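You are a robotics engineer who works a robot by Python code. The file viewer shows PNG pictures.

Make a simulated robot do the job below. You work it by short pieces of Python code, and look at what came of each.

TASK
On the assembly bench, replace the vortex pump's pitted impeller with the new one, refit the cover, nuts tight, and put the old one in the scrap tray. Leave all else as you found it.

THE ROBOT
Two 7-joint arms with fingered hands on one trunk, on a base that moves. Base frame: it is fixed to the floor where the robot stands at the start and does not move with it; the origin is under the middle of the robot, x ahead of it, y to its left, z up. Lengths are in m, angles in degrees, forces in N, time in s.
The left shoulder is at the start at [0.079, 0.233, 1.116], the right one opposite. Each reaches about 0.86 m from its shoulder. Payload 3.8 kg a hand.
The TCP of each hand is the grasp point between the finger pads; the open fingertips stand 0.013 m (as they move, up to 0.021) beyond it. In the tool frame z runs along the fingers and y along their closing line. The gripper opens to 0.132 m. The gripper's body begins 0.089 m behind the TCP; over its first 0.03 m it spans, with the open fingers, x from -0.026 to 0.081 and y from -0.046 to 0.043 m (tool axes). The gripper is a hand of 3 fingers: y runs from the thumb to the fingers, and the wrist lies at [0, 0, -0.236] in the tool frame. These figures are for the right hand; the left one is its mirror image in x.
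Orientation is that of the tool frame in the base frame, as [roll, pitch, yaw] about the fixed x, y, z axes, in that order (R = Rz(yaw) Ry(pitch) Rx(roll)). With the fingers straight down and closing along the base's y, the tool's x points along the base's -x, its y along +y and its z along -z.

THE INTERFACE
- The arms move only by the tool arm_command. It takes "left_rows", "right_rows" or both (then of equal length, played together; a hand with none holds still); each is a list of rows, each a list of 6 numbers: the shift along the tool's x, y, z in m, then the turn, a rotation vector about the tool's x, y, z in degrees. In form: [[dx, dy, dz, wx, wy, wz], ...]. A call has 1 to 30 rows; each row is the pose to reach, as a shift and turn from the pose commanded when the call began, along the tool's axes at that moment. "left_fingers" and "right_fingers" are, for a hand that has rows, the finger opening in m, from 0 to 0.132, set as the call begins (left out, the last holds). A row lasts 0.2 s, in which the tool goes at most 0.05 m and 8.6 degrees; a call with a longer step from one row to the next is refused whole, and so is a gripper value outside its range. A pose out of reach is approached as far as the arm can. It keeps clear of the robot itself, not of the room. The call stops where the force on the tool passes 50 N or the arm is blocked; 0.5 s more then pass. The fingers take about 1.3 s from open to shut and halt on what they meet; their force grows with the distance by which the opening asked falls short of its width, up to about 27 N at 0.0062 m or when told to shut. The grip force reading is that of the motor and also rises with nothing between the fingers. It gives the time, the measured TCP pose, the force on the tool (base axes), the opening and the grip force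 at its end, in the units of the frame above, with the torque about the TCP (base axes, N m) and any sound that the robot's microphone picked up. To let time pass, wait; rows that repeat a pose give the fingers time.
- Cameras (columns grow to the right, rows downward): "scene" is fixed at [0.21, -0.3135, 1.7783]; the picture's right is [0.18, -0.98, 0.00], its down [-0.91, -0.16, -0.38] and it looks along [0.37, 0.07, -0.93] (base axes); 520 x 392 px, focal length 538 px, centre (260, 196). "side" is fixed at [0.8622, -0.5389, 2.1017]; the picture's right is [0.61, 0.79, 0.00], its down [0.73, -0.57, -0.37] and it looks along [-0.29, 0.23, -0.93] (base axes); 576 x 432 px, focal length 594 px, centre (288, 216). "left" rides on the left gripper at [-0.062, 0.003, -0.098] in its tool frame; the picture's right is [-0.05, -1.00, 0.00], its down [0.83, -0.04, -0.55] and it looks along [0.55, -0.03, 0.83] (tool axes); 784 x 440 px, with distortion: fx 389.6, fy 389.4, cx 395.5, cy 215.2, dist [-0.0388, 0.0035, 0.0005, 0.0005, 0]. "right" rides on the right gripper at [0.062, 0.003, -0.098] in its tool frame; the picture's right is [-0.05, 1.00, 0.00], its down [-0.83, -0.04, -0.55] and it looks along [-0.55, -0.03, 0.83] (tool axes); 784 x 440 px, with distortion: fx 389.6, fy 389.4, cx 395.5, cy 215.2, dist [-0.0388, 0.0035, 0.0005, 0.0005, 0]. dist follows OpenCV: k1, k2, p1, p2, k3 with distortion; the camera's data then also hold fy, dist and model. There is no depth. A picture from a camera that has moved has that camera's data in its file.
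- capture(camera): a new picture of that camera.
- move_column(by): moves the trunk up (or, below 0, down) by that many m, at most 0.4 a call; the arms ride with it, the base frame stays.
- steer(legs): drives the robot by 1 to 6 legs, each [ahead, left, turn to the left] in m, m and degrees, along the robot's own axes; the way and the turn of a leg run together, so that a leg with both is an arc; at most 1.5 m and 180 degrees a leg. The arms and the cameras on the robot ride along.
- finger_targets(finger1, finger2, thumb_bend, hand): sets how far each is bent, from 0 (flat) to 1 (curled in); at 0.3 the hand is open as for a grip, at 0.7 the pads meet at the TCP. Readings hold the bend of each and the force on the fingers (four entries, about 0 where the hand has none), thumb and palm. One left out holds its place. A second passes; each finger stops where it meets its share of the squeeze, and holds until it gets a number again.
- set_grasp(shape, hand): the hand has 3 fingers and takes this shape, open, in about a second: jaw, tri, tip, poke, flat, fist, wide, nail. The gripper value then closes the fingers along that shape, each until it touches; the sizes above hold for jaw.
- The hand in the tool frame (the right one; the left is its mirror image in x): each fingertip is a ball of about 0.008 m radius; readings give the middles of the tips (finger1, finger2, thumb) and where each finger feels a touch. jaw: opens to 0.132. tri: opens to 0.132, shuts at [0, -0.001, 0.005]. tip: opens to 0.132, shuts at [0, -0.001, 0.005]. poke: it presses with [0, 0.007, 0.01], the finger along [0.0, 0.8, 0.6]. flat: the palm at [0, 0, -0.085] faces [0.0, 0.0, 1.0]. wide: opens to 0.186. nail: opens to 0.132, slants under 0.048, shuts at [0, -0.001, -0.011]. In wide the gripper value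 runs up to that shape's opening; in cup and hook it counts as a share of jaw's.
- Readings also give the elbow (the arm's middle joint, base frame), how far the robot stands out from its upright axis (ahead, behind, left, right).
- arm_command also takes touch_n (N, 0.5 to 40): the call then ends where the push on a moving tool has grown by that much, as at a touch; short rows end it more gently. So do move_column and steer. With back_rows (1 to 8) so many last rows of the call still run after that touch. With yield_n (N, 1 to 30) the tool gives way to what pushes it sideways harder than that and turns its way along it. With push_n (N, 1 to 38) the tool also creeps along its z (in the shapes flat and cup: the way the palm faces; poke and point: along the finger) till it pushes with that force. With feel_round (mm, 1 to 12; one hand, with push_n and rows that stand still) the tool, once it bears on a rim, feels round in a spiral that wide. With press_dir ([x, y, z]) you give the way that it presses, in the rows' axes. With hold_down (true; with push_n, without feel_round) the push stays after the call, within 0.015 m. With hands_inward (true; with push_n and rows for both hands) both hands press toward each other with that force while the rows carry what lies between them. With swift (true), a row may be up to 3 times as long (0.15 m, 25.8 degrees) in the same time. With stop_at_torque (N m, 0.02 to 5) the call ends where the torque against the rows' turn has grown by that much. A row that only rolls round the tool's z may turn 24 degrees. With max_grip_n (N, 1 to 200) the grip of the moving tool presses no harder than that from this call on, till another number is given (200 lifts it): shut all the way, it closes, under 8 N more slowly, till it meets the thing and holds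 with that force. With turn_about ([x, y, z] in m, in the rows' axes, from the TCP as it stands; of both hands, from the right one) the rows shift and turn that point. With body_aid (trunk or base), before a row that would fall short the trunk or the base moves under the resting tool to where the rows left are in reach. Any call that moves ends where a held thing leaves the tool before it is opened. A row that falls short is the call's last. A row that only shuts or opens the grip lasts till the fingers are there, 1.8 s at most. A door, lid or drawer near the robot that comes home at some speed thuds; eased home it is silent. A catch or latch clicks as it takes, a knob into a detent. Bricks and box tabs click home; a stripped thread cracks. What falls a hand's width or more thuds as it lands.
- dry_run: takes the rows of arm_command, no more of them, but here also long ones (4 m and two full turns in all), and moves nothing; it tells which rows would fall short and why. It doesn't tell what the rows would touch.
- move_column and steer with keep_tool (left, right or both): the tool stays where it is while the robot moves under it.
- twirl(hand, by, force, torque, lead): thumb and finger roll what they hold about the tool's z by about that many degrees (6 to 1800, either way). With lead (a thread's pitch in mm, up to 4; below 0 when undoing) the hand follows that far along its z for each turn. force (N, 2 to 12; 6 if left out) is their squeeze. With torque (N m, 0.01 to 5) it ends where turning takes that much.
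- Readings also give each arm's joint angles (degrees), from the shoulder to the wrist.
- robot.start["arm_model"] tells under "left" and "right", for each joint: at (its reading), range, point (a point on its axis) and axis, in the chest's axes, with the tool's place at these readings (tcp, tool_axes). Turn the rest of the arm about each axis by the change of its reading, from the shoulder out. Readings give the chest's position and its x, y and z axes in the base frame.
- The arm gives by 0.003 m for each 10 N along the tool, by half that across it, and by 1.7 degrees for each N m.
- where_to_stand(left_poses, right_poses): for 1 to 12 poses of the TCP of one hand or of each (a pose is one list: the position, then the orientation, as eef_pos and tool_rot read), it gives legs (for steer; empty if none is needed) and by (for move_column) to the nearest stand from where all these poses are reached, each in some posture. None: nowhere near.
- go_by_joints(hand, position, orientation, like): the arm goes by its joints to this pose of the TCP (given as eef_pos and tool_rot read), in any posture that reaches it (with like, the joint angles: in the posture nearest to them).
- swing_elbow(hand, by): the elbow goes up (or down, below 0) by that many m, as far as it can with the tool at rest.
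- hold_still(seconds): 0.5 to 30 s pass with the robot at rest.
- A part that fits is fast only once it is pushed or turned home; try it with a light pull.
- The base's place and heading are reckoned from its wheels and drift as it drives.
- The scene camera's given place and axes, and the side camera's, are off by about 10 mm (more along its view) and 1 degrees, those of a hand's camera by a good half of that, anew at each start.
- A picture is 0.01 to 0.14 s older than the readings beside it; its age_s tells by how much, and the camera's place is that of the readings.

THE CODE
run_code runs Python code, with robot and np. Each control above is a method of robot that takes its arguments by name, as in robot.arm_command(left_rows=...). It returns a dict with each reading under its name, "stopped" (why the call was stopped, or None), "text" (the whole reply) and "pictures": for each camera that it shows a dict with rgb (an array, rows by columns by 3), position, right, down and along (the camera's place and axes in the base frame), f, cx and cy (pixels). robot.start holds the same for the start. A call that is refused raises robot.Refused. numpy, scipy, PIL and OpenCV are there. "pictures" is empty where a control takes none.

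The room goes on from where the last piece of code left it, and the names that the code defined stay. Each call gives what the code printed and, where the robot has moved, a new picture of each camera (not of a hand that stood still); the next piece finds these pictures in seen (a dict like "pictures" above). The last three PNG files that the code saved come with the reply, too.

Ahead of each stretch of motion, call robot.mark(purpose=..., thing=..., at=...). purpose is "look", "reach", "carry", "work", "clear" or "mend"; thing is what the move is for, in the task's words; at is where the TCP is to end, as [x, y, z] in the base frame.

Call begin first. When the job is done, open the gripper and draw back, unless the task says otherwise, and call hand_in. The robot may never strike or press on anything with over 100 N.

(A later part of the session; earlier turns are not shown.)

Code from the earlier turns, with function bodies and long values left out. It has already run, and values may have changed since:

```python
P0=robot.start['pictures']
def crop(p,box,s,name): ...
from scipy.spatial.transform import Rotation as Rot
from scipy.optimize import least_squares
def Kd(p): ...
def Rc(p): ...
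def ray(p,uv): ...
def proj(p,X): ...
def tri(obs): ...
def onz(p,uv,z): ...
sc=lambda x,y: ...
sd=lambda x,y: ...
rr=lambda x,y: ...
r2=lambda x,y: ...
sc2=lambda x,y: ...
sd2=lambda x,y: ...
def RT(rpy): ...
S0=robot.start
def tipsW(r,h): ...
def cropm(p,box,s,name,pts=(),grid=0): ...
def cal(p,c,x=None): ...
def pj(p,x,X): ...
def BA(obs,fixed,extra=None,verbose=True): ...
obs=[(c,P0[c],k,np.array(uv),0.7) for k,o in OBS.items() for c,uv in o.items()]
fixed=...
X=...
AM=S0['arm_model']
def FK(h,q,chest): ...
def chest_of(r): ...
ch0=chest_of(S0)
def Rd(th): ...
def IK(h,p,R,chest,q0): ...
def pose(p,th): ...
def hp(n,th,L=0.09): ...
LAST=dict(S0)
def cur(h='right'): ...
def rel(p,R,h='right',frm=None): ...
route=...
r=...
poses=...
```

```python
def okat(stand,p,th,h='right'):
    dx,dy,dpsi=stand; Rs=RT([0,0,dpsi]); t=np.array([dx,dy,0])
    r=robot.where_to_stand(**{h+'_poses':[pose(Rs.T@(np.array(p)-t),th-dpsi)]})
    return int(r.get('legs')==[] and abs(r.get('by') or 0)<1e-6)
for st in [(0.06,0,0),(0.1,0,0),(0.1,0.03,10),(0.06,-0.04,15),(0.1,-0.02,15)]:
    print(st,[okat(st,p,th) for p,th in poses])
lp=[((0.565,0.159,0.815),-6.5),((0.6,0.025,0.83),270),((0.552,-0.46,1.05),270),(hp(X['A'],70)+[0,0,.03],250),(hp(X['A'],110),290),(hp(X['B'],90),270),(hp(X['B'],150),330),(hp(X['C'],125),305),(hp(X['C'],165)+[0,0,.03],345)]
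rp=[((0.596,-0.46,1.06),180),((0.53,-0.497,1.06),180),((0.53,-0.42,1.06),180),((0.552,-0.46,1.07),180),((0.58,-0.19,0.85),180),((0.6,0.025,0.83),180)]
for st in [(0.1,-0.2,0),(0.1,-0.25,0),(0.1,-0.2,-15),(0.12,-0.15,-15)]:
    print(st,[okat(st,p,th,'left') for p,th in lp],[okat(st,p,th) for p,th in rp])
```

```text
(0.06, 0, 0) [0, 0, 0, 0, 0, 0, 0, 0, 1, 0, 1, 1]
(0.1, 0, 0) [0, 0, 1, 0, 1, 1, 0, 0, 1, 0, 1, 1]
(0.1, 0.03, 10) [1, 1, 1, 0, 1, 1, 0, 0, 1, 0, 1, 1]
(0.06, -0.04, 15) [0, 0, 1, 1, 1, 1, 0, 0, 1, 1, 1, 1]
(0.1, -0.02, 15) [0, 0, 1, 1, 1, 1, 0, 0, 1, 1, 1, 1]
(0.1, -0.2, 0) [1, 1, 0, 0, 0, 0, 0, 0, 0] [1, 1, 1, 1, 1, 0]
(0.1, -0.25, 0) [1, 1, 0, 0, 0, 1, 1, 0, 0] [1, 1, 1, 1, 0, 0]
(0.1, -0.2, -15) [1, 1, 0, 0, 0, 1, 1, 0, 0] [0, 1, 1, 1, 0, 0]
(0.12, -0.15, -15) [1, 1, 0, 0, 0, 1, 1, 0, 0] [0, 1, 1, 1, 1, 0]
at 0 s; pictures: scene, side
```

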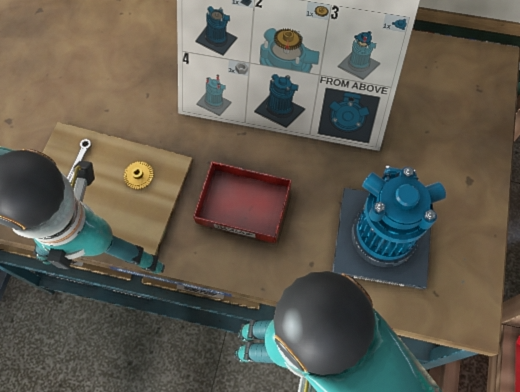

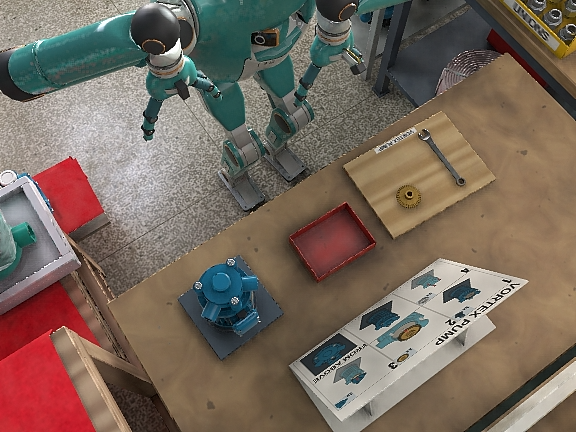

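```python
def IKm(h,p,R,chest,q0):
    rg=np.array(AM[h]['range']); q0=np.clip(q0,rg[:,0]+.1,rg[:,1]-.1)
    def f(q):
        a,b,_=FK(h,q,chest); m=np.minimum(q-rg[:,0],rg[:,1]-q)
        return np.r_[(a-p)*3000,np.degrees(Rot.from_matrix(b@R.T).as_rotvec())*10,np.exp(-m/15)]
    s=least_squares(f,q0,bounds=(rg[:,0],rg[:,1]),max_nfev=60); q=s.x
    return np.round(q),round(float(np.linalg.norm(s.fun[:6])),1),int(np.minimum(q-rg[:,0],rg[:,1]-q).min())
for dx,dy,dpsi in [(0.09,0,0),(0.11,-0.02,0),(0.08,-0.02,10),(0.10,-0.04,10)]:
    Rs=RT([0,0,dpsi]); t=np.array([dx,dy,0]); ch=(Rs@ch0[0]+t,Rs@ch0[1]); print(dx,dy,dpsi)
    for p,th in poses:
        az=np.degrees(np.arctan2(p[1]+0.23,p[0]-0.2))
        print('   ',np.round(p,2),th,*IKm('right',np.array(p),Rd(th),ch,np.array([100,60-az,-65,75,-85,95,min(165,125+az*.8+180-th)])))
```

```text
0.09 0 0
    [0.56 0.16 0.82] 173.5 [  97.    0.  -50.   62. -124.  103.  168.] 0.0 4
    [0.56 0.16 0.9 ] 173.5 [ 106.    3.  -49.   63. -114.  108.  171.] 0.0 0
    [0.6  0.02 0.83] 180 [102.  30. -69.  82. -99.  92. 164.] 0.0 8
    [ 0.6  -0.46  1.06] 180 [132.  93. -95.  79. -72. 101. 104.] 0.0 13
    [ 0.53 -0.5   1.06] 180 [ 140.  105. -101.   89.  -73.  104.  102.] 0.0 11
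    [ 0.55 -0.46  1.07] 180 [ 143.  100. -104.   89.  -71.  102.  107.] 0.0 12
    [ 0.6  -0.55  1.04] 270 [ 131.   93. -101.   64.  -73.   99.   -3.] 0.0 16
    [ 0.67 -0.52  1.01] 320 [118.  80. -88.  50. -77.  98. -54.] 0.0 16
    [ 0.44 -0.53  1.04] 200 [ 78. 126. -50. 101. -63.  93.  75.] 0.0 21
    [ 0.51 -0.59  1.01] 260 [116. 110. -87.  81. -75.  97.   7.] 0.0 17
    [ 0.44 -0.41  1.01] 170 [ 81. 120. -45. 122. -63.  91. 131.] 0.0 22
    [ 0.46 -0.48  1.01] 220 [ 79. 121. -49. 109. -65.  90.  66.] 0.0 24
0.11 -0.02 0
    [0.56 0.16 0.82] 173.5 [  93.   -6.  -43.   61. -134.  107.  167.] 0.0 5
    [0.56 0.16 0.9 ] 173.5 [ 105.   -2.  -44.   63. -120.  111.  172.] 0.0 0
    [0.6  0.02 0.83] 180 [ 101.   27.  -66.   84. -101.   94.  167.] 0.0 4
    [ 0.6  -0.46  1.06] 180 [ 138.   95. -100.   87.  -70.  100.  109.] 0.0 14
    [ 0.53 -0.5   1.06] 180 [136. 108. -94.  96. -72. 105. 108.] 0.0 10
    [ 0.55 -0.46  1.07] 180 [135. 102. -91.  96. -70. 105. 113.] 0.0 10
    [ 0.6  -0.55  1.04] 270 [130.  98. -97.  74. -74. 100.   3.] 0.0 15
    [ 0.67 -0.52  1.01] 320 [121.  85. -92.  62. -74.  96. -47.] 0.0 18
    [ 0.44 -0.53  1.04] 200 [ 84. 129. -54. 108. -62.  93.  78.] 0.0 18
    [ 0.51 -0.59  1.01] 260 [ 74. 115. -48.  88. -69.  94.  10.] 0.0 20
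    [ 0.44 -0.41  1.01] 170 [ 81. 122. -43. 127. -61.  89. 134.] 0.0 16
    [ 0.46 -0.48  1.01] 220 [ 83. 124. -52. 115. -64.  89.  69.] 0.0 23
0.08 -0.02 10
    [0.56 0.16 0.82] 173.5 [  88.    5.  -38.   69. -135.  111.  168.] 0.0 3
    [0.56 0.16 0.9 ] 173.5 [  99.    9.  -39.   68. -123.  115.  172.] 14.7 0
    [0.6  0.02 0.83] 180 [  93.   37.  -58.   89. -105.   99.  168.] 0.0 3
    [ 0.6  -0.46  1.06] 180 [138. 107. -99.  87. -75. 105. 108.] 0.0 10
    [ 0.53 -0.5   1.06] 180 [ 77. 124. -46.  94. -64.  98. 101.] 0.0 16
    [ 0.55 -0.46  1.07] 180 [ 82. 115. -42.  94. -68. 105. 110.] 0.0 10
    [ 0.6  -0.55  1.04] 270 [129. 109. -96.  73. -78. 103.   1.] 0.0 12
    [ 0.67 -0.52  1.01] 320 [120.  96. -93.  62. -75.  97. -49.] 0.0 18
    [ 0.44 -0.53  1.04] 200 [101. 138. -71. 107. -66.  97.  77.] 0.0 9
    [ 0.51 -0.59  1.01] 260 [ 83. 127. -67.  87. -65.  90.   5.] 0.0 20
    [ 0.44 -0.41  1.01] 170 [103. 133. -68. 128. -64.  92. 132.] 0.0 14
    [ 0.46 -0.48  1.01] 220 [102. 134. -73. 115. -67.  93.  67.] 0.0 12
0.1 -0.04 10
    [0.56 0.16 0.82] 173.5 [  87.    0.  -36.   68. -139.  112.  169.] 0.0 2
    [0.56 0.16 0.9 ] 173.5 [ 100.    5.  -38.   66. -124.  115.  172.] 31.2 0
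    [0.6  0.02 0.83] 180 [  88.   30.  -50.   90. -112.  106.  170.] 0.0 2
    [ 0.6  -0.46  1.06] 180 [130. 109. -89.  94. -73. 105. 113.] 0.0 9
    [ 0.53 -0.5   1.06] 180 [ 79. 127. -48. 101. -61.  96. 105.] 0.0 18
    [ 0.55 -0.46  1.07] 180 [ 87. 118. -46. 101. -66. 104. 114.] 0.0 11
    [ 0.6  -0.55  1.04] 270 [ 72. 114. -41.  81. -71. 100.   6.] 0.0 14
    [ 0.67 -0.52  1.01] 320 [120. 101. -91.  73. -75.  97. -42.] 0.0 18
    [ 0.44 -0.53  1.04] 200 [106. 140. -72. 113. -66.  99.  81.] 0.0 6
    [ 0.51 -0.59  1.01] 260 [ 90. 130. -71.  95. -66.  90.   9.] 0.0 16
    [ 0.44 -0.41  1.01] 170 [106. 134. -67. 133. -62.  93. 137.] 0.0 10
    [ 0.46 -0.48  1.01] 220 [107. 136. -75. 121. -67.  94.  71.] 0.0 10
at 0 s; pictures: none, as the robot has not moved
```

```python
route=[((0.55,-0.3,1.08),240),((0.55,-0.2,1.06),180),((0.565,0.159,0.92),173.5),((0.565,0.159,0.815),173.5),((0.565,0.159,0.9),173.5),((0.55,-0.1,1.0),180),((0.5,-0.3,1.04),180),
 (hp(X['B'],170)+[0,0,.03],170),(hp(X['B'],170),170),(hp(X['B'],220),220),(hp(X['C'],200)+[0,0,.03],200),(hp(X['C'],200),200),(hp(X['C'],260),260),
 (hp(X['A'],260)+[0,0,.03],260),(hp(X['A'],260),260),(hp(X['A'],310),310),((0.596,-0.46,1.05),240),((0.596,-0.46,1.01),180),((0.53,-0.497,1.05),180),((0.552,-0.46,1.07),180),((0.58,-0.19,0.85),180),((0.6,0.025,0.83),180)]
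for dx,dy,dpsi in [(0.06,0,0),(0.08,0,0),(0.10,0,0),(0.07,0,8)]:
    Rs=RT([0,0,dpsi]); t=np.array([dx,dy,0])
    rows=[rel((Rs.T@(np.array(p)-t))*[1,-1,1],Rd(180-(th-dpsi)),'left') for p,th in route]
    r=robot.dry_run(left_rows=rows); print(dx,dy,dpsi,r['text'].split('\n')[0])
```

```text
0.06 0 0 left hand would fall short: row 3, 4, 5, 6, 8, 9, 10, 16, 17, 21, 22 (row 3: joint 7 at its end (1 is at the shoulder); short by 0.02 m and 18.0 degrees; another posture of the arm reaches the last pose; with body_aid the robot looks for a place from which the rows are in reach)
0.08 0 0 left hand would fall short: row 3, 4, 5, 6, 8, 9, 10 (row 3: joint 7 at its end (1 is at the shoulder); short by 0.015 m and 14.0 degrees; another posture of the arm reaches the last pose; with body_aid the robot looks for a place from which the rows are in reach)
0.1 0 0 left hand would fall short: row 3, 4, 5, 6, 8, 9, 10 (row 3: joint 7 at its end (1 is at the shoulder); short by 0.012 m and 10.0 degrees; another posture of the arm reaches the last pose; with body_aid the robot looks for a place from which the rows are in reach)
0.07 0 8 left hand would fall short: row 2, 3, 4, 5, 6, 7, 8, 9, 10, 18, 19, 20, 21, 22 (row 2: joint 6, 7 at its end (1 is at the shoulder); short by 0.01 m and 32.0 degrees; another posture of the arm reaches the last pose; with body_aid the robot looks for a place from which the rows are in reach)
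at 0 s; pictures: scene, side
```

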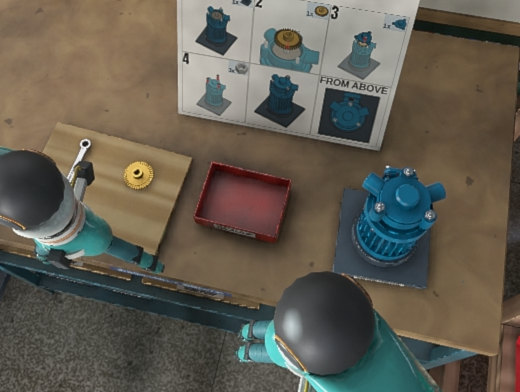

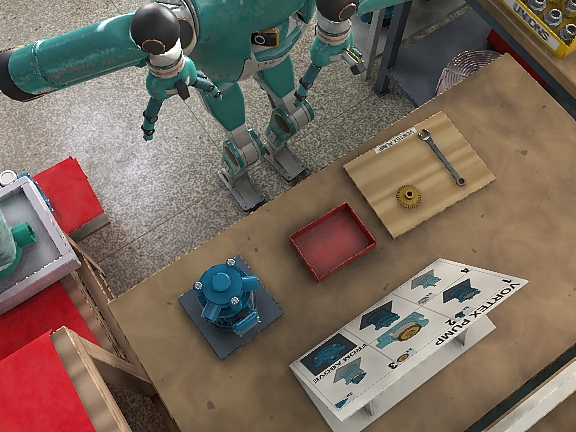

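```python
def relz(p,th,th0,h):
    r=rel(p,Rd(th),h); return r[:3]+[0.,0.,float(-(th-th0))]
for dx,dy,dpsi in [(0.06,0,0),(0.08,0,0),(0.10,0,0),(0.07,0,8)]:
    Rs=RT([0,0,dpsi]); t=np.array([dx,dy,0])
    rows=[relz((Rs.T@(np.array(p)-t))*[1,-1,1],540-(th-dpsi),180,'left') for p,th in route]
    r=robot.dry_run(left_rows=rows); print('L',dx,dy,dpsi,r['text'].split('\n')[0])
    rows=[relz((Rs.T@(np.array(p)-t)),(th-dpsi),180,'right') for p,th in [((0.58,-0.4,1.12),180)]+route[1:]]
    lrow=rel((0.28,0.27,1.10),Rd(180),'left')
    r=robot.dry_run(right_rows=rows,left_rows=[lrow]*len(rows)); print('R',dx,dy,dpsi,r['text'].split('\n')[0])
```

```text
L 0.06 0 0 every row is in reach
R 0.06 0 0 right hand would fall short: row 2, 3, 4, 5, 6, 7, 16, 17, 21, 22 (row 2: joint 2 at its end (1 is at the shoulder); short by 0.012 m and 0.0 degrees; another posture of the arm reaches the last pose; with body_aid the robot looks for a place from which the rows are in reach)
L 0.08 0 0 every row is in reach
R 0.08 0 0 right hand would fall short: row 3, 4, 5, 6, 7, 16, 21, 22 (row 3: joint 2 at its end (1 is at the shoulder); short by 0.375 m and 6.0 degrees; another posture of the arm reaches the last pose; with body_aid the robot looks for a place from which the rows are in reach)
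L 0.1 0 0 every row is in reach
R 0.1 0 0 right hand would fall short: row 3, 4, 5, 6, 7, 21, 22 (row 3: joint 2 at its end (1 is at the shoulder); short by 0.357 m and 6.0 degrees; another posture of the arm reaches the last pose; with body_aid the robot looks for a place from which the rows are in reach)
L 0.07 0 8 every row is in reach
R 0.07 0 8 right hand would fall short: row 3, 4, 5, 6, 22 (row 3: joint 2 at its end (1 is at the shoulder); short by 0.294 m and 5.0 degrees; another posture of the arm reaches the last pose; with body_aid the robot looks for a place from which the rows are in reach)
at 0 s; pictures: scene, side
```

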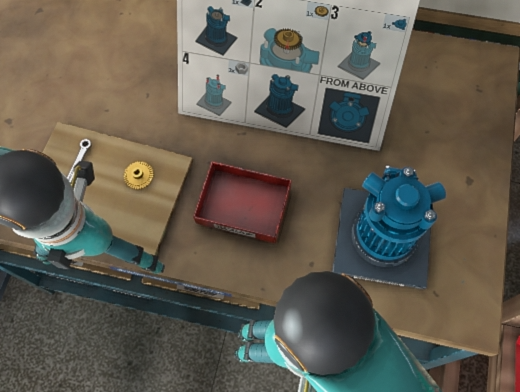

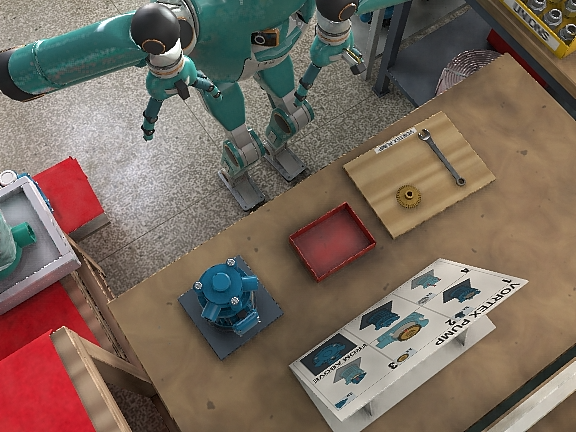

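```python
PICS=[]
def upd(r,show=True,h='right'):
    for k,v in r.items():
        if k not in('pictures',): LAST[k]=v
    if show:
        print('t',r.get('time'),'stop',r.get('stopped'),'|',*[f"{k}={r.get(h+'_'+k)}" for k in ('eef_pos','tool_rot','wrist_force','ft_torque','grip_width','grasp_force')])
        known=('time:','left_','right_','trunk travel','robot x','stands out','chest ')
        ex=[l for l in r['text'].split('\n') if not l.startswith(known)]
        if ex: print('   ',' / '.join(ex))
    return r
def mkrows(wps,h='right',v=0.04,w=7.5,rnd=0.35,nmin=2,frm=None):
    pts=[np.zeros(6)]
    for p,R in wps:
        if np.isscalar(R): R=Rd(R)
        r=np.array(rel(p,R,h,frm)); a=np.linalg.norm(r[3:])
        if a>90:
            alt=r[3:]*(1-360/a)
            if np.linalg.norm(alt-pts[-1][3:])<np.linalg.norm(r[3:]-pts[-1][3:]): r[3:]=alt
        pts.append(r)
    pts=np.array(pts); L=lambda d:np.maximum(np.linalg.norm(d[...,:3],axis=-1)/v,np.linalg.norm(d[...,3:],axis=-1)/w)
    dense=[pts[0]]
    for i in range(1,len(pts)-1):   # rounded corners
        a,b,c=pts[i-1:i+2]; la,lc=np.linalg.norm((a-b)[:3])+1e-9,np.linalg.norm((c-b)[:3])+1e-9; m=min(la,lc)*rnd
        A=b+(a-b)*m/la;C=b+(c-b)*m/lc
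        for t in np.linspace(0,1,9): dense.append((1-t)**2*A+2*t*(1-t)*b+t*t*C)
    dense.append(pts[-1]); dense=np.array(dense)
    s=np.r_[0,np.cumsum(L(np.diff(dense,axis=0))+1e-9)]
    n=max(nmin,int(np.ceil(s[-1]+1.3)))
    wts=np.ones(n); 
    if n>=4: wts[0]=0.55; wts[-1]=0.4; wts[-2]=0.8
    u=np.cumsum(wts)/wts.sum()*s[-1]
    return np.array([np.interp(u,s,dense[:,j]) for j in range(6)]).T.tolist()
def go(wps,h='right',fingers=None,v=0.04,w=7.5,rnd=0.35,nmin=2,show=True,check=True,**kw):
    rows=mkrows(wps,h,v,w,rnd,nmin); assert len(rows)<=30,len(rows)
    if check:
        t=robot.dry_run(**{h+'_rows':rows})['text'].split('\n')[0]
        if 'every row' not in t: raise RuntimeError(t)
    if fingers is not None: kw[h+'_fingers']=float(fingers)
    return upd(robot.arm_command(**{h+'_rows':rows},**kw),show,h)
def mark(purpose,thing,at): robot.mark(purpose=purpose,thing=thing,at=[round(float(a),4) for a in at])
print(IK('left',np.array([0.22,0.33,1.09]),Rd(200),ch0,np.array(S0['left_joint angles'])))
mark('clear','idle left hand, out of the way to the spanner',(0.22,0.33,1.09))
go([((0.33,0.15,1.09),190),((0.22,0.33,1.09),200)],'left')
print(LAST['left_elbow'],LAST['left_joint angles'])
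mark('reach','spanner',(0.565,0.159,0.93))
r=upd(robot.steer(legs=[[0.085,0,0]])); print(r['text'])
```

```text
(array([138., 122., -65., 140., -42., 112., -12.]), 0.0)
t 2.9 stop None | eef_pos=[0.2212, 0.3311, 1.0887] tool_rot=[179.9, -0.2, -160.2] wrist_force=[0.1, -0.6, 0.5] ft_torque=[-0.01, -0.01, -0.02] grip_width=0.1317 grasp_force=0.0
    left joints allow a turn about the tool's z of: [160.0, -210.0]
[0.0402, 0.5393, 1.2117] [117.3, 125.0, -46.6, 138.6, -40.2, 108.1, -17.6]
t 4.3 stop None | eef_pos=[0.3689, -0.3359, 1.146] tool_rot=[179.9, 0.0, -179.9] wrist_force=[-0.2, -0.2, -0.5] ft_torque=[-0.01, 0.03, -0.01] grip_width=0.132 grasp_force=0.0
time: 4.3
left_eef_pos: [0.3059, 0.3314, 1.0885]
left_tool_rot: [179.8, -0.2, -160.1]
left_wrist_force: [0.3, 0.7, -0.6]
left_ft_torque: [-0.02, 0.01, 0.0]
left_grip_width: 0.1317
left_grasp_force: 0.1
left_shape: jaw
left_bend: [0.3, 0.3, 0.3]
left_finger forces: [0.1, 0.0, 0.0, 0.1, 0.0, 0.1]
left_fingertips: [[-0.0123, 0.0742, 0.0052], [0.0121, 0.0738, 0.0056], [-0.0004, -0.0754, 0.0035]]
left_joint angles: [117.3, 124.9, -46.5, 138.8, -40.2, 108.1, -17.4]
left_elbow: [0.1214, 0.538, 1.2137]
right_eef_pos: [0.3689, -0.3359, 1.146]
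right_tool_rot: [179.9, 0.0, -179.9]
right_wrist_force: [-0.2, -0.2, -0.5]
right_ft_torque: [-0.01, 0.03, -0.01]
right_grip_width: 0.132
right_grasp_force: 0.0
right_shape: jaw
right_bend: [0.3, 0.3, 0.3]
right_finger forces: [0.0, 0.0, 0.1, 0.0, 0.1, 0.0]
right_fingertips: [[0.0115, 0.0742, 0.0053], [-0.0121, 0.0735, 0.005], [0.0006, -0.0747, 0.0035]]
right_joint angles: [54.2, 115.1, 16.8, 118.0, -43.6, 114.9, 141.8]
right_elbow: [0.1906, -0.529, 1.2347]
trunk travel left (down, up): [-0.399, 0.082]
robot x, y, heading: [0.0849, 0.0021, -0.0]
stands out: [0.335, 0.28, 0.616, 0.603]
chest position: [0.1199, -0.0002, 1.0996]
chest axes: [[0.9137, 0.0019, -0.4064], [-0.0021, 1.0, 0.0], [0.4064, 0.0008, 0.9137]]
at 4 s; pictures: scene, right, left, side
```

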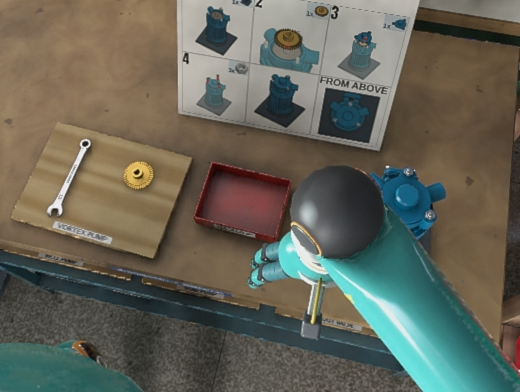

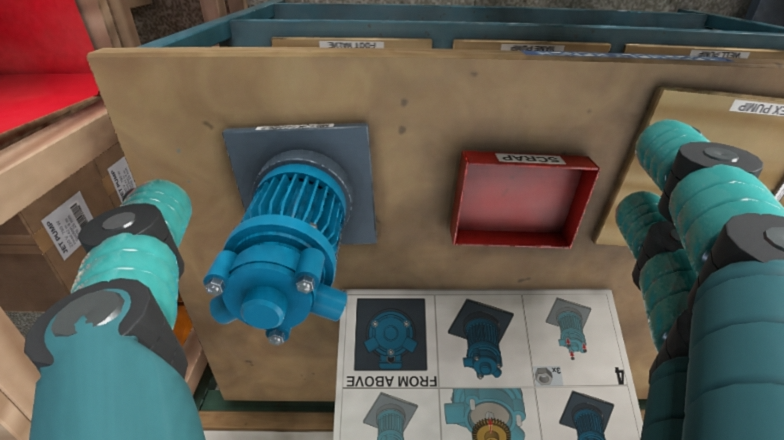

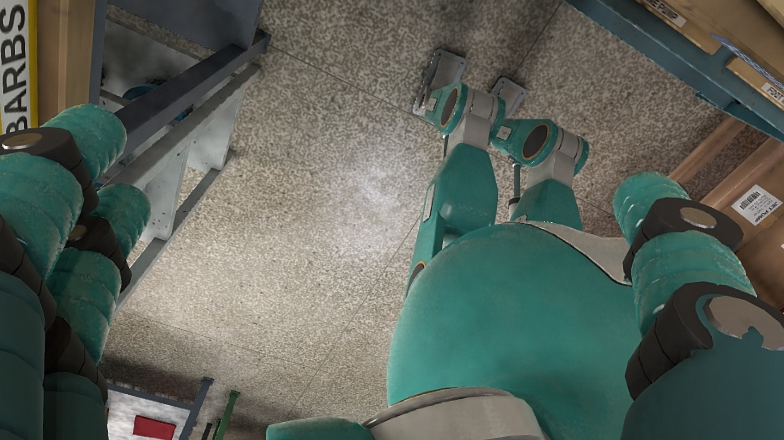

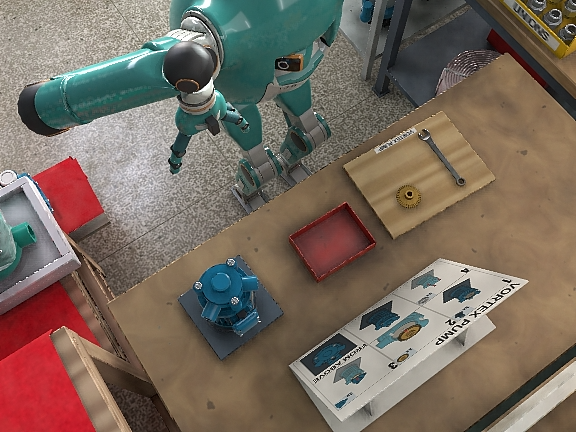

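```python
P1=dict(seen)
crop(P1['scene'],(20,125,170,235),9,'a.png')
crop(P1['right'],(195,240,355,360),9,'b.png')
ch1=chest_of(LAST)
qg,e=IK('right',np.array([0.565,0.159,0.90]),Rd(174),ch1,np.array([115,5,-70,60,-95,95,165.])); print(qg,e)
for q3 in (-45,-55,-70,-85,-100):
    print(IK('right',np.array([0.565,0.159,0.90]),Rd(174),ch1,np.array([110-(q3+55)*.5,5,q3,60,-110-(q3+55),100,160.])))
q0=np.array(LAST['right_joint angles'])
for t in np.linspace(0,1,11):
    p,R,el=FK('right',q0+(qg-q0)*t,ch1); print(p,R[:,2],el)
```

```text
[ 110.    6.  -57.   63. -105.  103.  172.] 0.0
(array([ 105.,    2.,  -46.,   62., -117.,  110.,  169.]), 0.0)
(array([ 109.,    6.,  -54.,   62., -108.,  105.,  171.]), 0.0)
(array([ 110.,    6.,  -57.,   63., -105.,  103.,  172.]), 0.0)
(array([127.,  12., -87.,  63., -75.,  83., 172.]), 0.0)
(array([131.,  12., -93.,  63., -68.,  79., 171.]), 0.0)
[ 0.3699 -0.3358  1.144 ] [ 0.0003 -0.0007 -1.    ] [ 0.1928 -0.5285  1.2358]
[ 0.4179 -0.3394  1.1274] [ 0.0243  0.1789 -0.9836] [ 0.2285 -0.542   1.1867]
[ 0.4678 -0.3298  1.1035] [ 0.0187  0.3216 -0.9467] [ 0.2714 -0.5399  1.1413]
[ 0.5165 -0.303   1.0745] [-0.0134  0.422  -0.9065] [ 0.3184 -0.5221  1.1025]
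[ 0.5596 -0.2579  1.0434] [-0.0651  0.4775 -0.8763] [ 0.3659 -0.4893  1.0726]
[ 0.5925 -0.1962  1.0127] [-0.1253  0.4871 -0.8644] [ 0.4099 -0.4433  1.0528]
[ 0.6114 -0.1229  0.984 ] [-0.1798  0.4514 -0.8741] [ 0.4464 -0.3864  1.043 ]
[ 0.615  -0.0445  0.9579] [-0.2115  0.3737 -0.9031] [ 0.4723 -0.3216  1.0425]
[0.6046 0.0322 0.9342] [-0.2025  0.2618 -0.9436] [ 0.4848 -0.2525  1.0492]
[0.5838 0.1019 0.9129] [-0.1382  0.1294 -0.9819] [ 0.4827 -0.1825  1.0606]
[0.5574 0.1618 0.8947] [-0.0109 -0.0037 -0.9999] [ 0.4656 -0.1152  1.0736]
at 4 s; pictures: a.png, b.png
```

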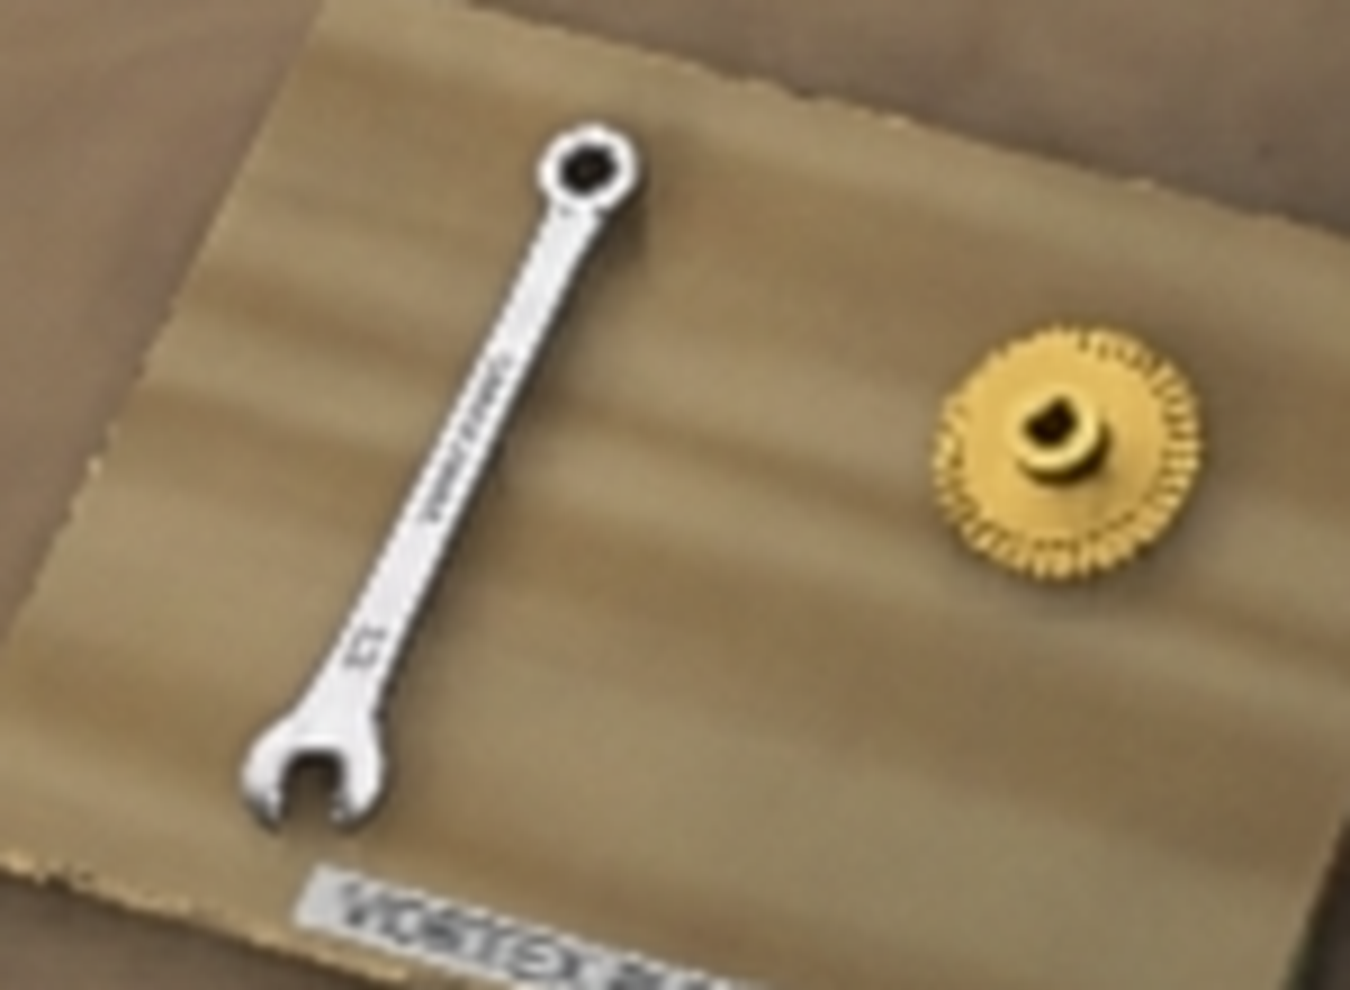

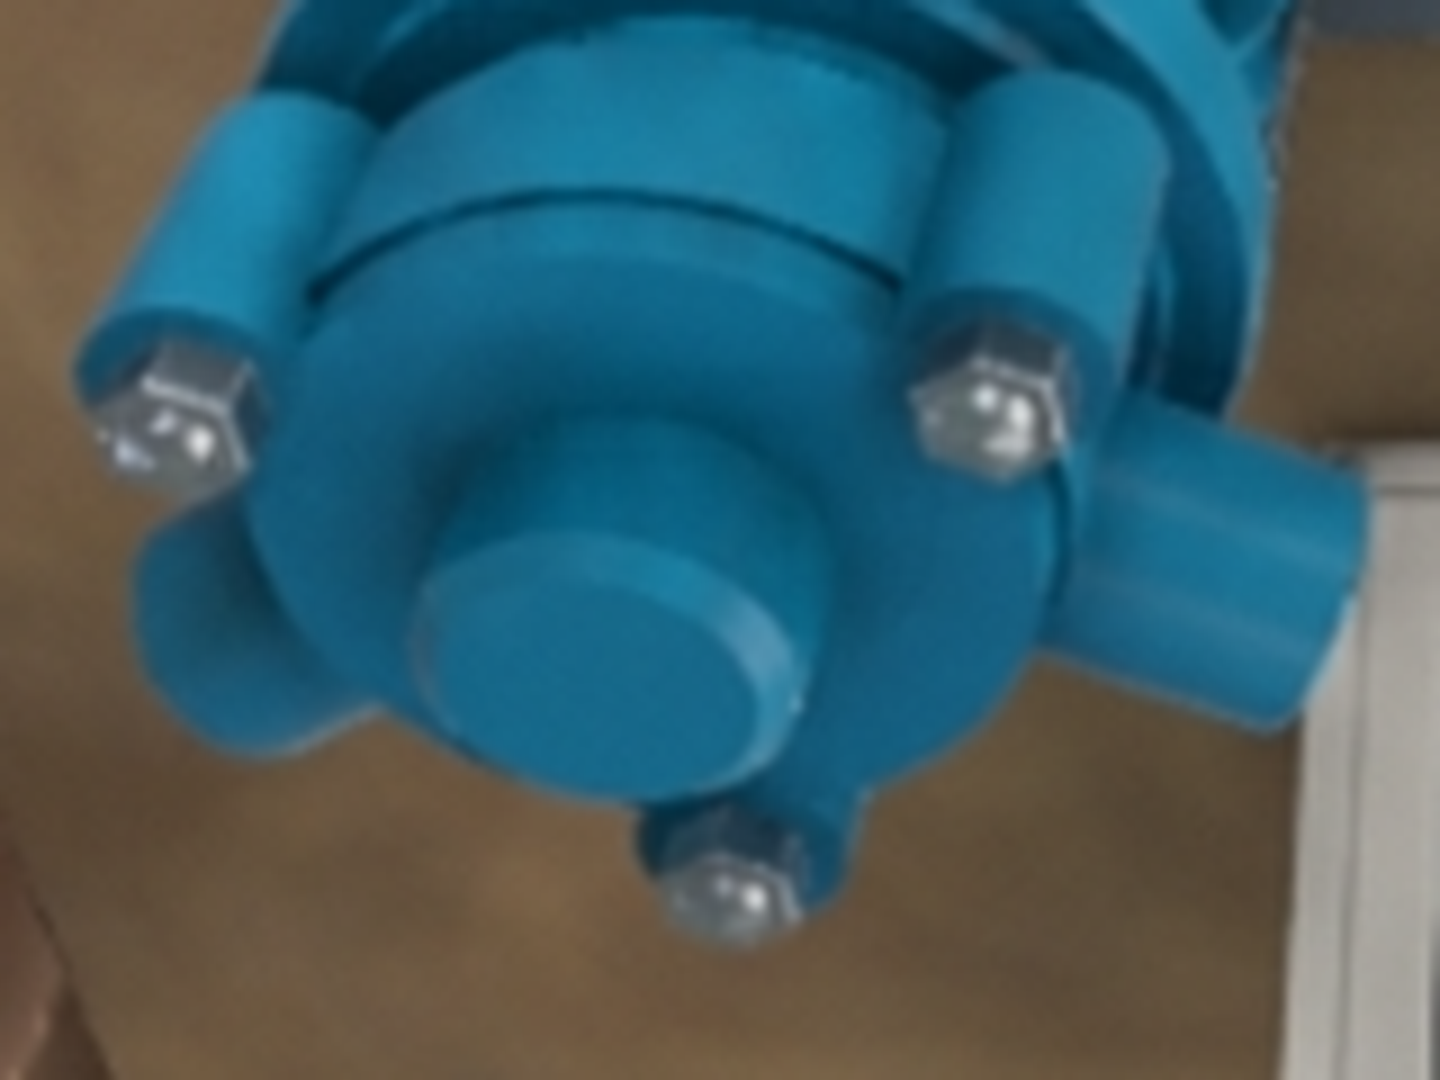

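```python
def IKf(p,th,q3,ch=None):
    ch=ch or ch1; rg=np.array(AM['right']['range']); R=Rd(th)
    def f(q):
        a,b,_=FK('right',q,ch); return np.r_[(a-p)*1000,np.degrees(Rot.from_matrix(b@R.T).as_rotvec())*3,q[2]-q3]
    s=least_squares(f,[115,20,q3,65,-90,95,160.]); return s.x
for z in (0.90,0.815):
  for q3 in (-45,-60,-75,-90,-105,-120):
    q=IKf(np.array([0.565,0.159,z]),174,q3); print(z,np.round(q),FK('right',q,ch1)[2])
qg=IKf(np.array([0.56,0.15,0.92]),180,-95)
for t in np.linspace(0,1,11):
    p,R,el=FK('right',q0+(qg-q0)*t,ch1); print(p,R[:,2],el)
scn=cal(P1['scene'],'scene')
for nm,uv in dict(ring=(588,168),open=(312,785),h1=(575,225),h2=(352,675)).items(): print(nm,onz(scn,(20+uv[0]/9,125+uv[1]/9),0.818))
```

```text
0.9 [ 105.    2.  -45.   62. -119.  110.  169.] [ 0.4564 -0.1044  1.0456]
0.9 [ 112.    8.  -60.   63. -102.  101.  173.] [ 0.4686 -0.1197  1.0867]
0.9 [120.  11. -75.  63. -86.  91. 173.] [ 0.4707 -0.1247  1.1311]
0.9 [129.  12. -90.  63. -71.  81. 171.] [ 0.4631 -0.1195  1.1743]
0.9 [ 138.   11. -105.   63.  -55.   72.  167.] [ 0.4466 -0.1048  1.2125]
0.9 [ 146.    8. -120.   63.  -37.   65.  159.] [ 0.4225 -0.0816  1.2423]
0.815 [  95.   -2.  -45.   61. -129.  106.  165.] [ 0.4385 -0.1045  0.9884]
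0.815 [ 102.    4.  -60.   61. -112.   97.  170.] [ 0.4582 -0.1192  1.0267]
0.815 [111.   8. -75.  62. -96.  87. 173.] [ 0.4684 -0.1233  1.0702]
0.815 [119.   9. -90.  62. -80.  77. 172.] [ 0.4685 -0.117   1.1141]
0.815 [ 128.    8. -105.   62.  -64.   67.  169.] [ 0.4587 -0.1008  1.1543]
0.815 [ 137.    4. -120.   61.  -45.   59.  162.] [ 0.4398 -0.0763  1.1868]
[ 0.3699 -0.3358  1.144 ] [ 0.0003 -0.0007 -1.    ] [ 0.1928 -0.5285  1.2358]
[ 0.4115 -0.324   1.1273] [-0.0163  0.2318 -0.9726] [ 0.227  -0.5411  1.191 ]
[ 0.4554 -0.2974  1.1091] [-0.0606  0.411  -0.9096] [ 0.271  -0.5382  1.1529]
[ 0.4969 -0.2541  1.0903] [-0.1284  0.5272 -0.84  ] [ 0.3207 -0.5197  1.1249]
[ 0.5308 -0.1951  1.0713] [-0.2078  0.5803 -0.7875] [ 0.3711 -0.4866  1.1091]
[ 0.5527 -0.1249  1.0513] [-0.2831  0.5753 -0.7674] [ 0.417  -0.4407  1.106 ]
[ 0.5612 -0.0508  1.0286] [-0.3362  0.5199 -0.7853] [ 0.4537 -0.3847  1.1147]
[0.5589 0.019  1.0019] [-0.3488  0.4226 -0.8365] [ 0.4776 -0.322   1.1326]
[0.5524 0.0773 0.9717] [-0.3034  0.2937 -0.9065] [ 0.4864 -0.2558  1.1562]
[0.5504 0.1206 0.9419] [-0.1879  0.1466 -0.9712] [ 0.4796 -0.1898  1.1816]
[0.56 0.15 0.92] [ 0.      0.0001 -1.    ] [ 0.458  -0.1269  1.2049]
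ring [0.6537 0.1505 0.818 ]
open [0.5007 0.1668 0.818 ]
h1 [0.6393 0.1493 0.818 ]
h2 [0.5265 0.166  0.818 ]
at 4 s; pictures: none, as the robot has not moved
```

```python
mark('reach','spanner',(0.565,0.158,0.90))
r=upd(robot.set_grasp(shape='nail',hand='right')); print(r['right_fingertips'])
r=upd(robot.go_by_joints(hand='right',position=[0.56,0.158,0.90],orientation=[180,0,174],like=[138,11,-105,63,-55,72,165]))
print(r['right_joint angles'],r['right_elbow'],r['chest position'])
```

```text
t 5.2 stop None | eef_pos=[0.3684, -0.3359, 1.1463] tool_rot=[179.9, 0.1, -179.9] wrist_force=[-0.1, 0.0, -0.1] ft_torque=[-0.01, 0.0, -0.01] grip_width=0.132 grasp_force=0.1
[[0.0115, 0.0742, 0.0053], [-0.0121, 0.0735, 0.005], [0.0006, -0.0747, 0.0035]]
t 9.4 stop None | eef_pos=[0.56, 0.1585, 0.8996] tool_rot=[-179.9, -0.2, 174.1] wrist_force=[-1.5, -0.2, 0.3] ft_torque=[-0.04, -0.02, 0.02] grip_width=0.132 grasp_force=0.0
[136.7, 11.4, -104.0, 63.6, -56.1, 72.0, 167.3] [0.4461, -0.1079, 1.2118] [0.1183, -0.001, 1.1038]
at 9 s; pictures: scene, right, side
```

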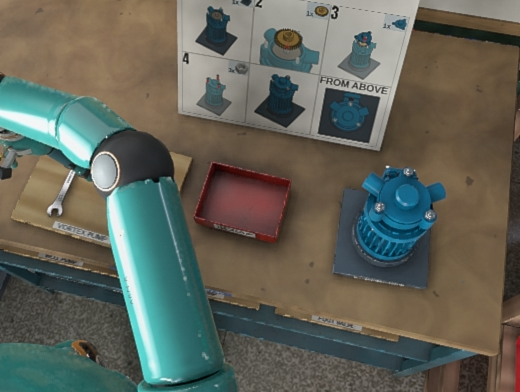

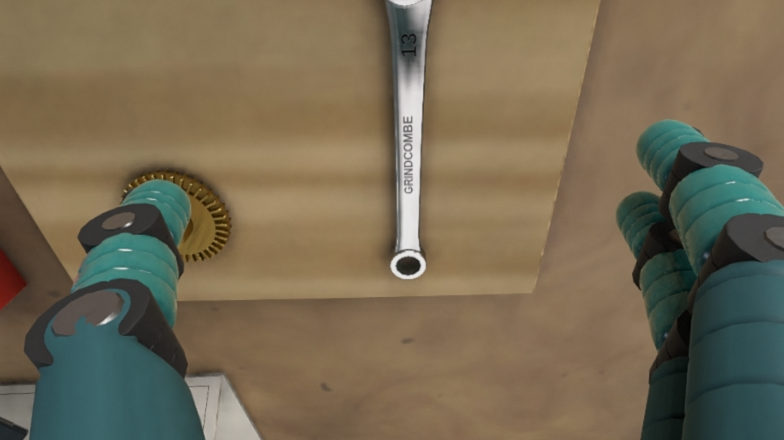

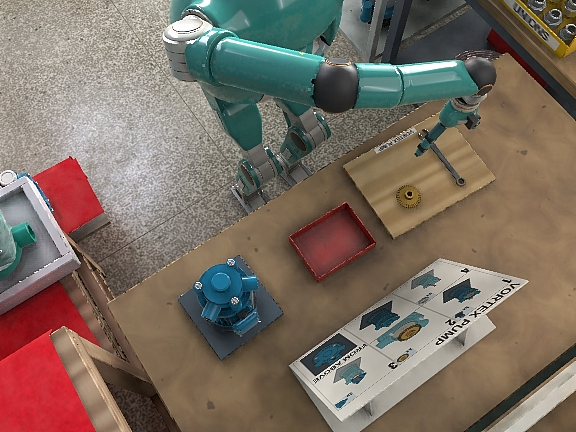

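```python
P2=dict(seen); R2=dict(LAST)
crop(P2['right'],(368,220,448,290),14,'a.png')
crop(P2['right'],(348,0,468,290),5,'b.png')
crop(P1['right'],(200,100,640,260),3.5,'c.png')
print({k:v for k,v in P2['right'].items() if k!='rgb'})
for P,r in ((P0,S0),(P2,R2)):
    Rt=RT(r['right_tool_rot']); print(Rt.T@(P['right']['position']-np.array(r['right_eef_pos'])),Rt.T@Rc(P['right']))
```

```text
{'position': array([0.4998, 0.1686, 0.9954]), 'right': array([ 0.1532,  0.9882, -0.0023]), 'down': array([ 0.8236, -0.1264,  0.5529]), 'along': array([ 0.5461, -0.0866, -0.8333]), 'f': 389.6, 'cx': 395.5, 'cy': 215.2, 'fy': 389.4, 'dist': array([-0.0388,  0.0035,  0.0005,  0.0005,  0.    ]), 'model': 'radial', 'age_s': 0.025}
[ 0.06    0.0046 -0.0963] [[-0.0509 -0.8306 -0.5545]
 [ 0.9987 -0.0409 -0.0304]
 [ 0.0026 -0.5553  0.8316]]
[ 0.0613  0.0037 -0.0956] [[-0.0508 -0.8303 -0.555 ]
 [ 0.9987 -0.042  -0.0286]
 [ 0.0004 -0.5557  0.8314]]
at 9 s; pictures: a.png, b.png, c.png
```

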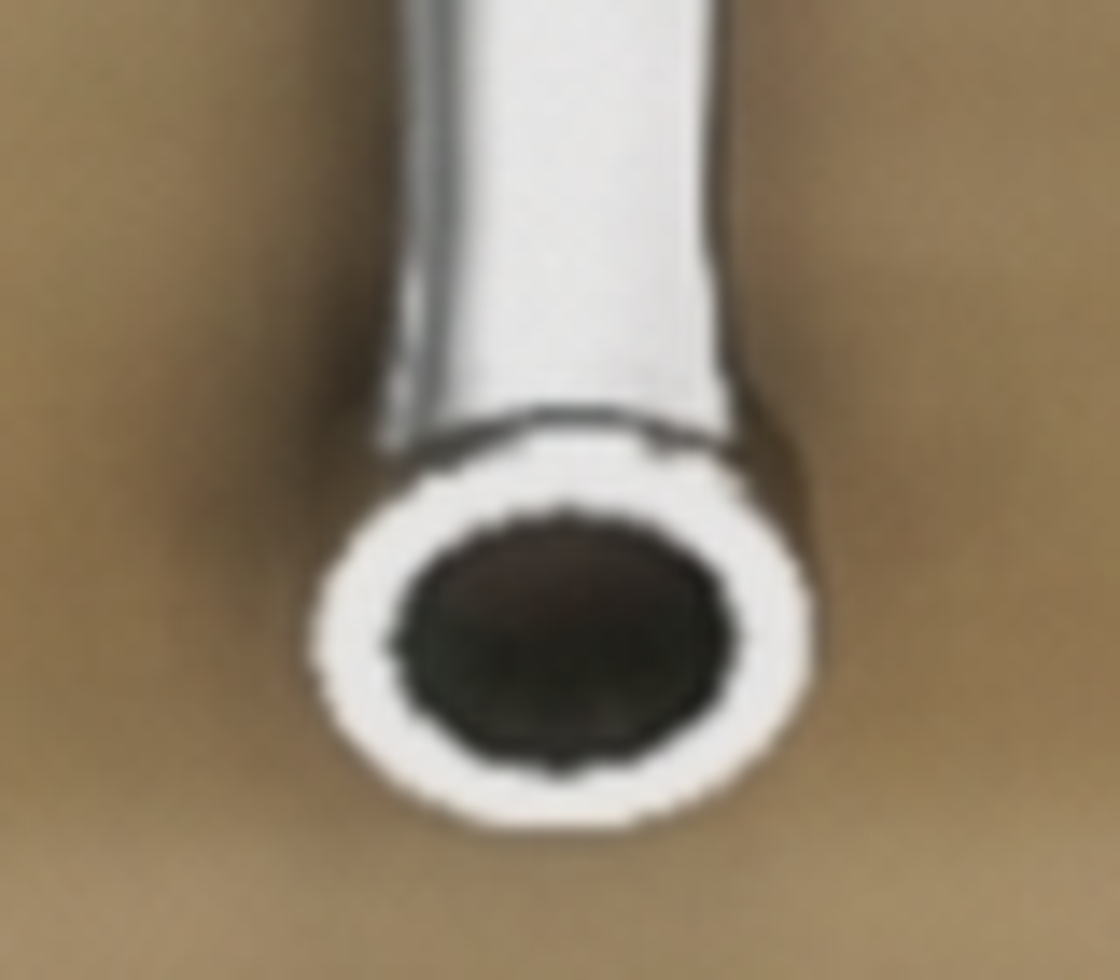

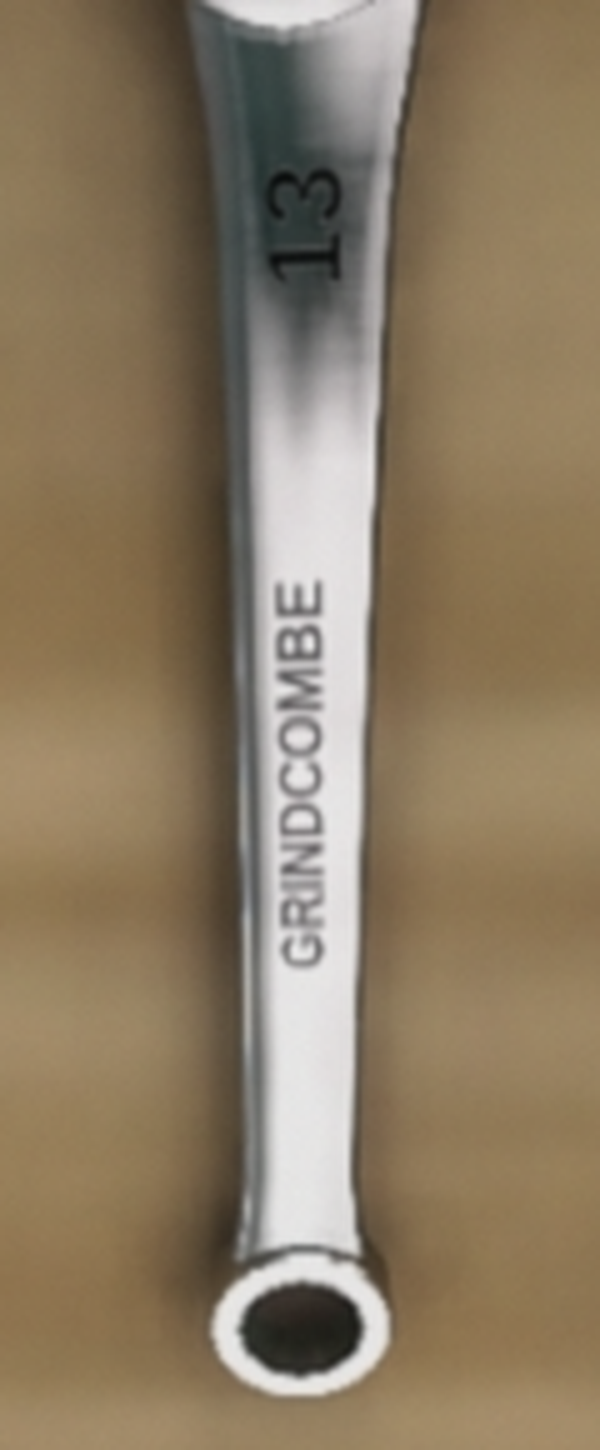

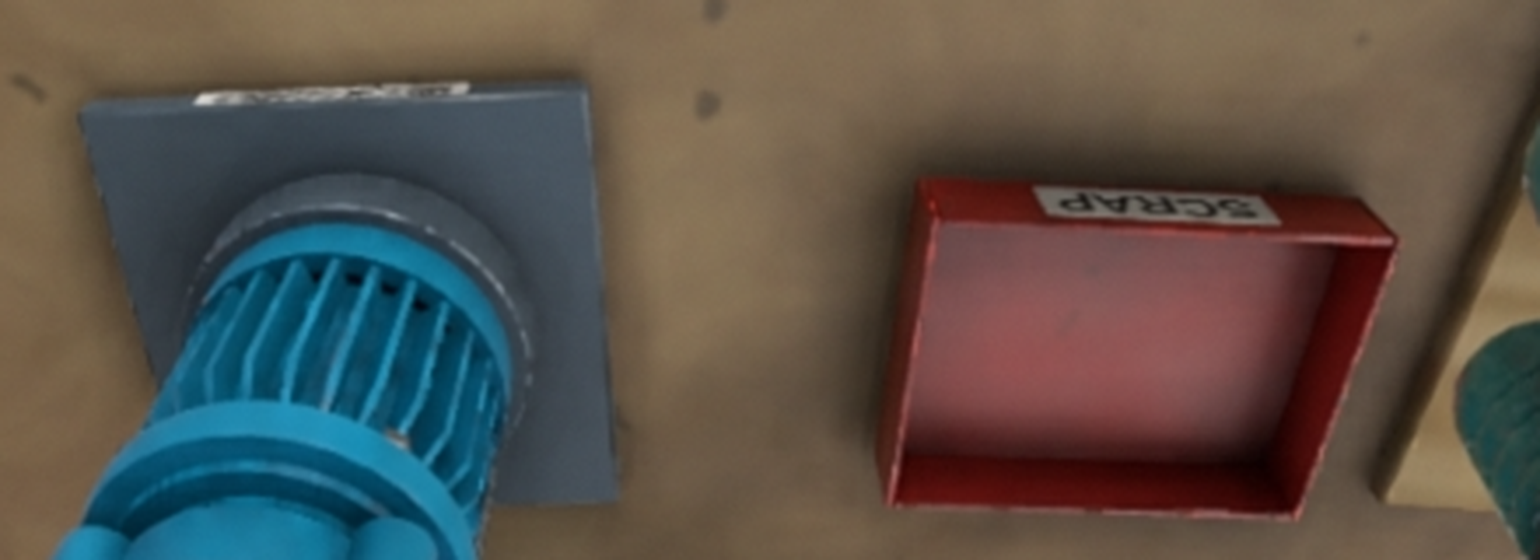

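```python
def add(c,p,d,o=(0,0),s=1,sig=0.7):
    for k,uv in d.items(): obs.append((c,p,k,np.array([o[0]+uv[0]/s,o[1]+uv[1]/s]),sig))
add('right',P1['right'],dict(B=(990,412),C=(172,442),A=(735,895),boss=(595,682)),(195,240),9)
add('right',P1['right'],dict(pl_nl=(587,90),pl_nr=(80,112),pl_fl=(617,498),tr_nl=(1397,240),tr_fl=(1298,518),tr_fr=(890,503),tr_nr=(935,220),bd_fr=(1388,503)),(200,100),3.5)
add('right',P2['right'],dict(ring=(563,637)),(368,220),14)
add('right',P2['right'],dict(bd_fl=(533.5,292.5)),sig=1)
add('right',P2['right'],dict(t13=(305,225),tG=(302,965),tE=(300,583)),(348,0),5,1.5)
add('scene',P1['scene'],dict(t13=(364,647),tG=(503,360),tE=(428,520)),(20,125),9)
ex=lambda X:np.array([X['A'][2]-X['B'][2],X['A'][2]-X['C'][2],X['bd_fr'][2]-X['bd_fl'][2],X['tr_nl'][2]-X['tr_fl'][2],X['tr_nr'][2]-X['tr_fr'][2]])/0.001
X=BA(obs,fixed,extra=ex)
pc=cal(P2['right'],'right')
for l,r_,v in [(218,392,200),(228,378,450),(238,366,800),(245,354,1150)]:
    a=onz(pc,(348+l/5,v/5),X['tG'][2]-0.001);b=onz(pc,(348+r_/5,v/5),X['tG'][2]-0.001); print((a+b)/2,np.linalg.norm(a-b))
a=onz(pc,(368+310/14,220+640/14),X['ring'][2]);b=onz(pc,(368+815/14,220+630/14),X['ring'][2]);print('ring od',np.linalg.norm(a-b))
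a=onz(pc,(368+385/14,220+645/14),X['ring'][2]);b=onz(pc,(368+742/14,220+635/14),X['ring'][2]);print('ring id',np.linalg.norm(a-b))
```

```text
scene [-0.6686 -7.5921 -1.3537] [-0.1271 -1.352   1.0997]
side [-3.2785 -1.3763 -4.7022] [-0.4529  0.152   0.3693]
left [0. 0. 0.] [-0.  0.  0.]
right [-3.8852  1.1787  0.4147] [0.0514 0.0719 0.1103]
A [ 0.5954 -0.4595  1.0099] [0.0, 0.2, 0.3, 0.3]
B [ 0.5297 -0.421   1.0098] [0.2, 0.3, 0.4, 0.3]
C [ 0.5289 -0.497   1.0101] [0.4, 0.1, 0.3, 0.6]
bd_fl [0.6946 0.2257 0.8122] [0.3, 0.1, 0.3]
bd_fr [ 0.6574 -0.0705  0.8125] [0.3, 0.4, 0.6, 0.5]
boss [ 0.5525 -0.4599  1.0195] [0.2, 0.5, 0.7, 0.8]
imp [0.6005 0.0249 0.8317] [0.0, 0.0]
pl_fl [ 0.6372 -0.3782  0.8153] [0.1, 0.2, 0.3, 0.4]
pl_nl [ 0.4692 -0.3753  0.8168] [0.2, 0.2, 0.6, 0.7]
pl_nr [ 0.4669 -0.5436  0.8161] [0.1, 0.2, 0.3, 0.3]
ring [0.6506 0.1487 0.8214] [0.1, 0.0, 0.0]
t13 [0.5314 0.1655 0.8182] [0.2, 0.2]
tE [0.5628 0.1608 0.8178] [0.1, 0.1]
tG [0.6029 0.1553 0.8192] [0.3, 0.3]
tr_fl [ 0.6437 -0.1174  0.8357] [0.8, 0.5, 0.2, 0.4]
tr_fr [ 0.6315 -0.2742  0.8351] [0.6, 0.6, 0.1, 1.3]
tr_nl [ 0.5264 -0.1072  0.8358] [1.2, 0.6, 0.4, 0.5]
tr_nr [ 0.5116 -0.2635  0.8356] [1.6, 0.8, 0.3, 0.1]
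[array([ 1.2, -0.3]), array([-0.6,  1. ]), array([0.2, 0.3]), array([-1. , -2.3]), array([0.9, 0.1]), array([-0.1,  0.8]), array([-1.4, -1.9]), array([ 0.1, -0.4]), array([-0.2,  2.1])]
[0.5294 0.1658 0.8182] 0.014744012999710496
[0.5503 0.1627 0.8182] 0.013563132603290487
[0.5848 0.1579 0.8182] 0.01279864143316663
[0.6274 0.1518 0.8182] 0.012219740281192845
ring od 0.021175664554063924
ring id 0.014981242730967721
at 9 s; pictures: none, as the robot has not moved
```

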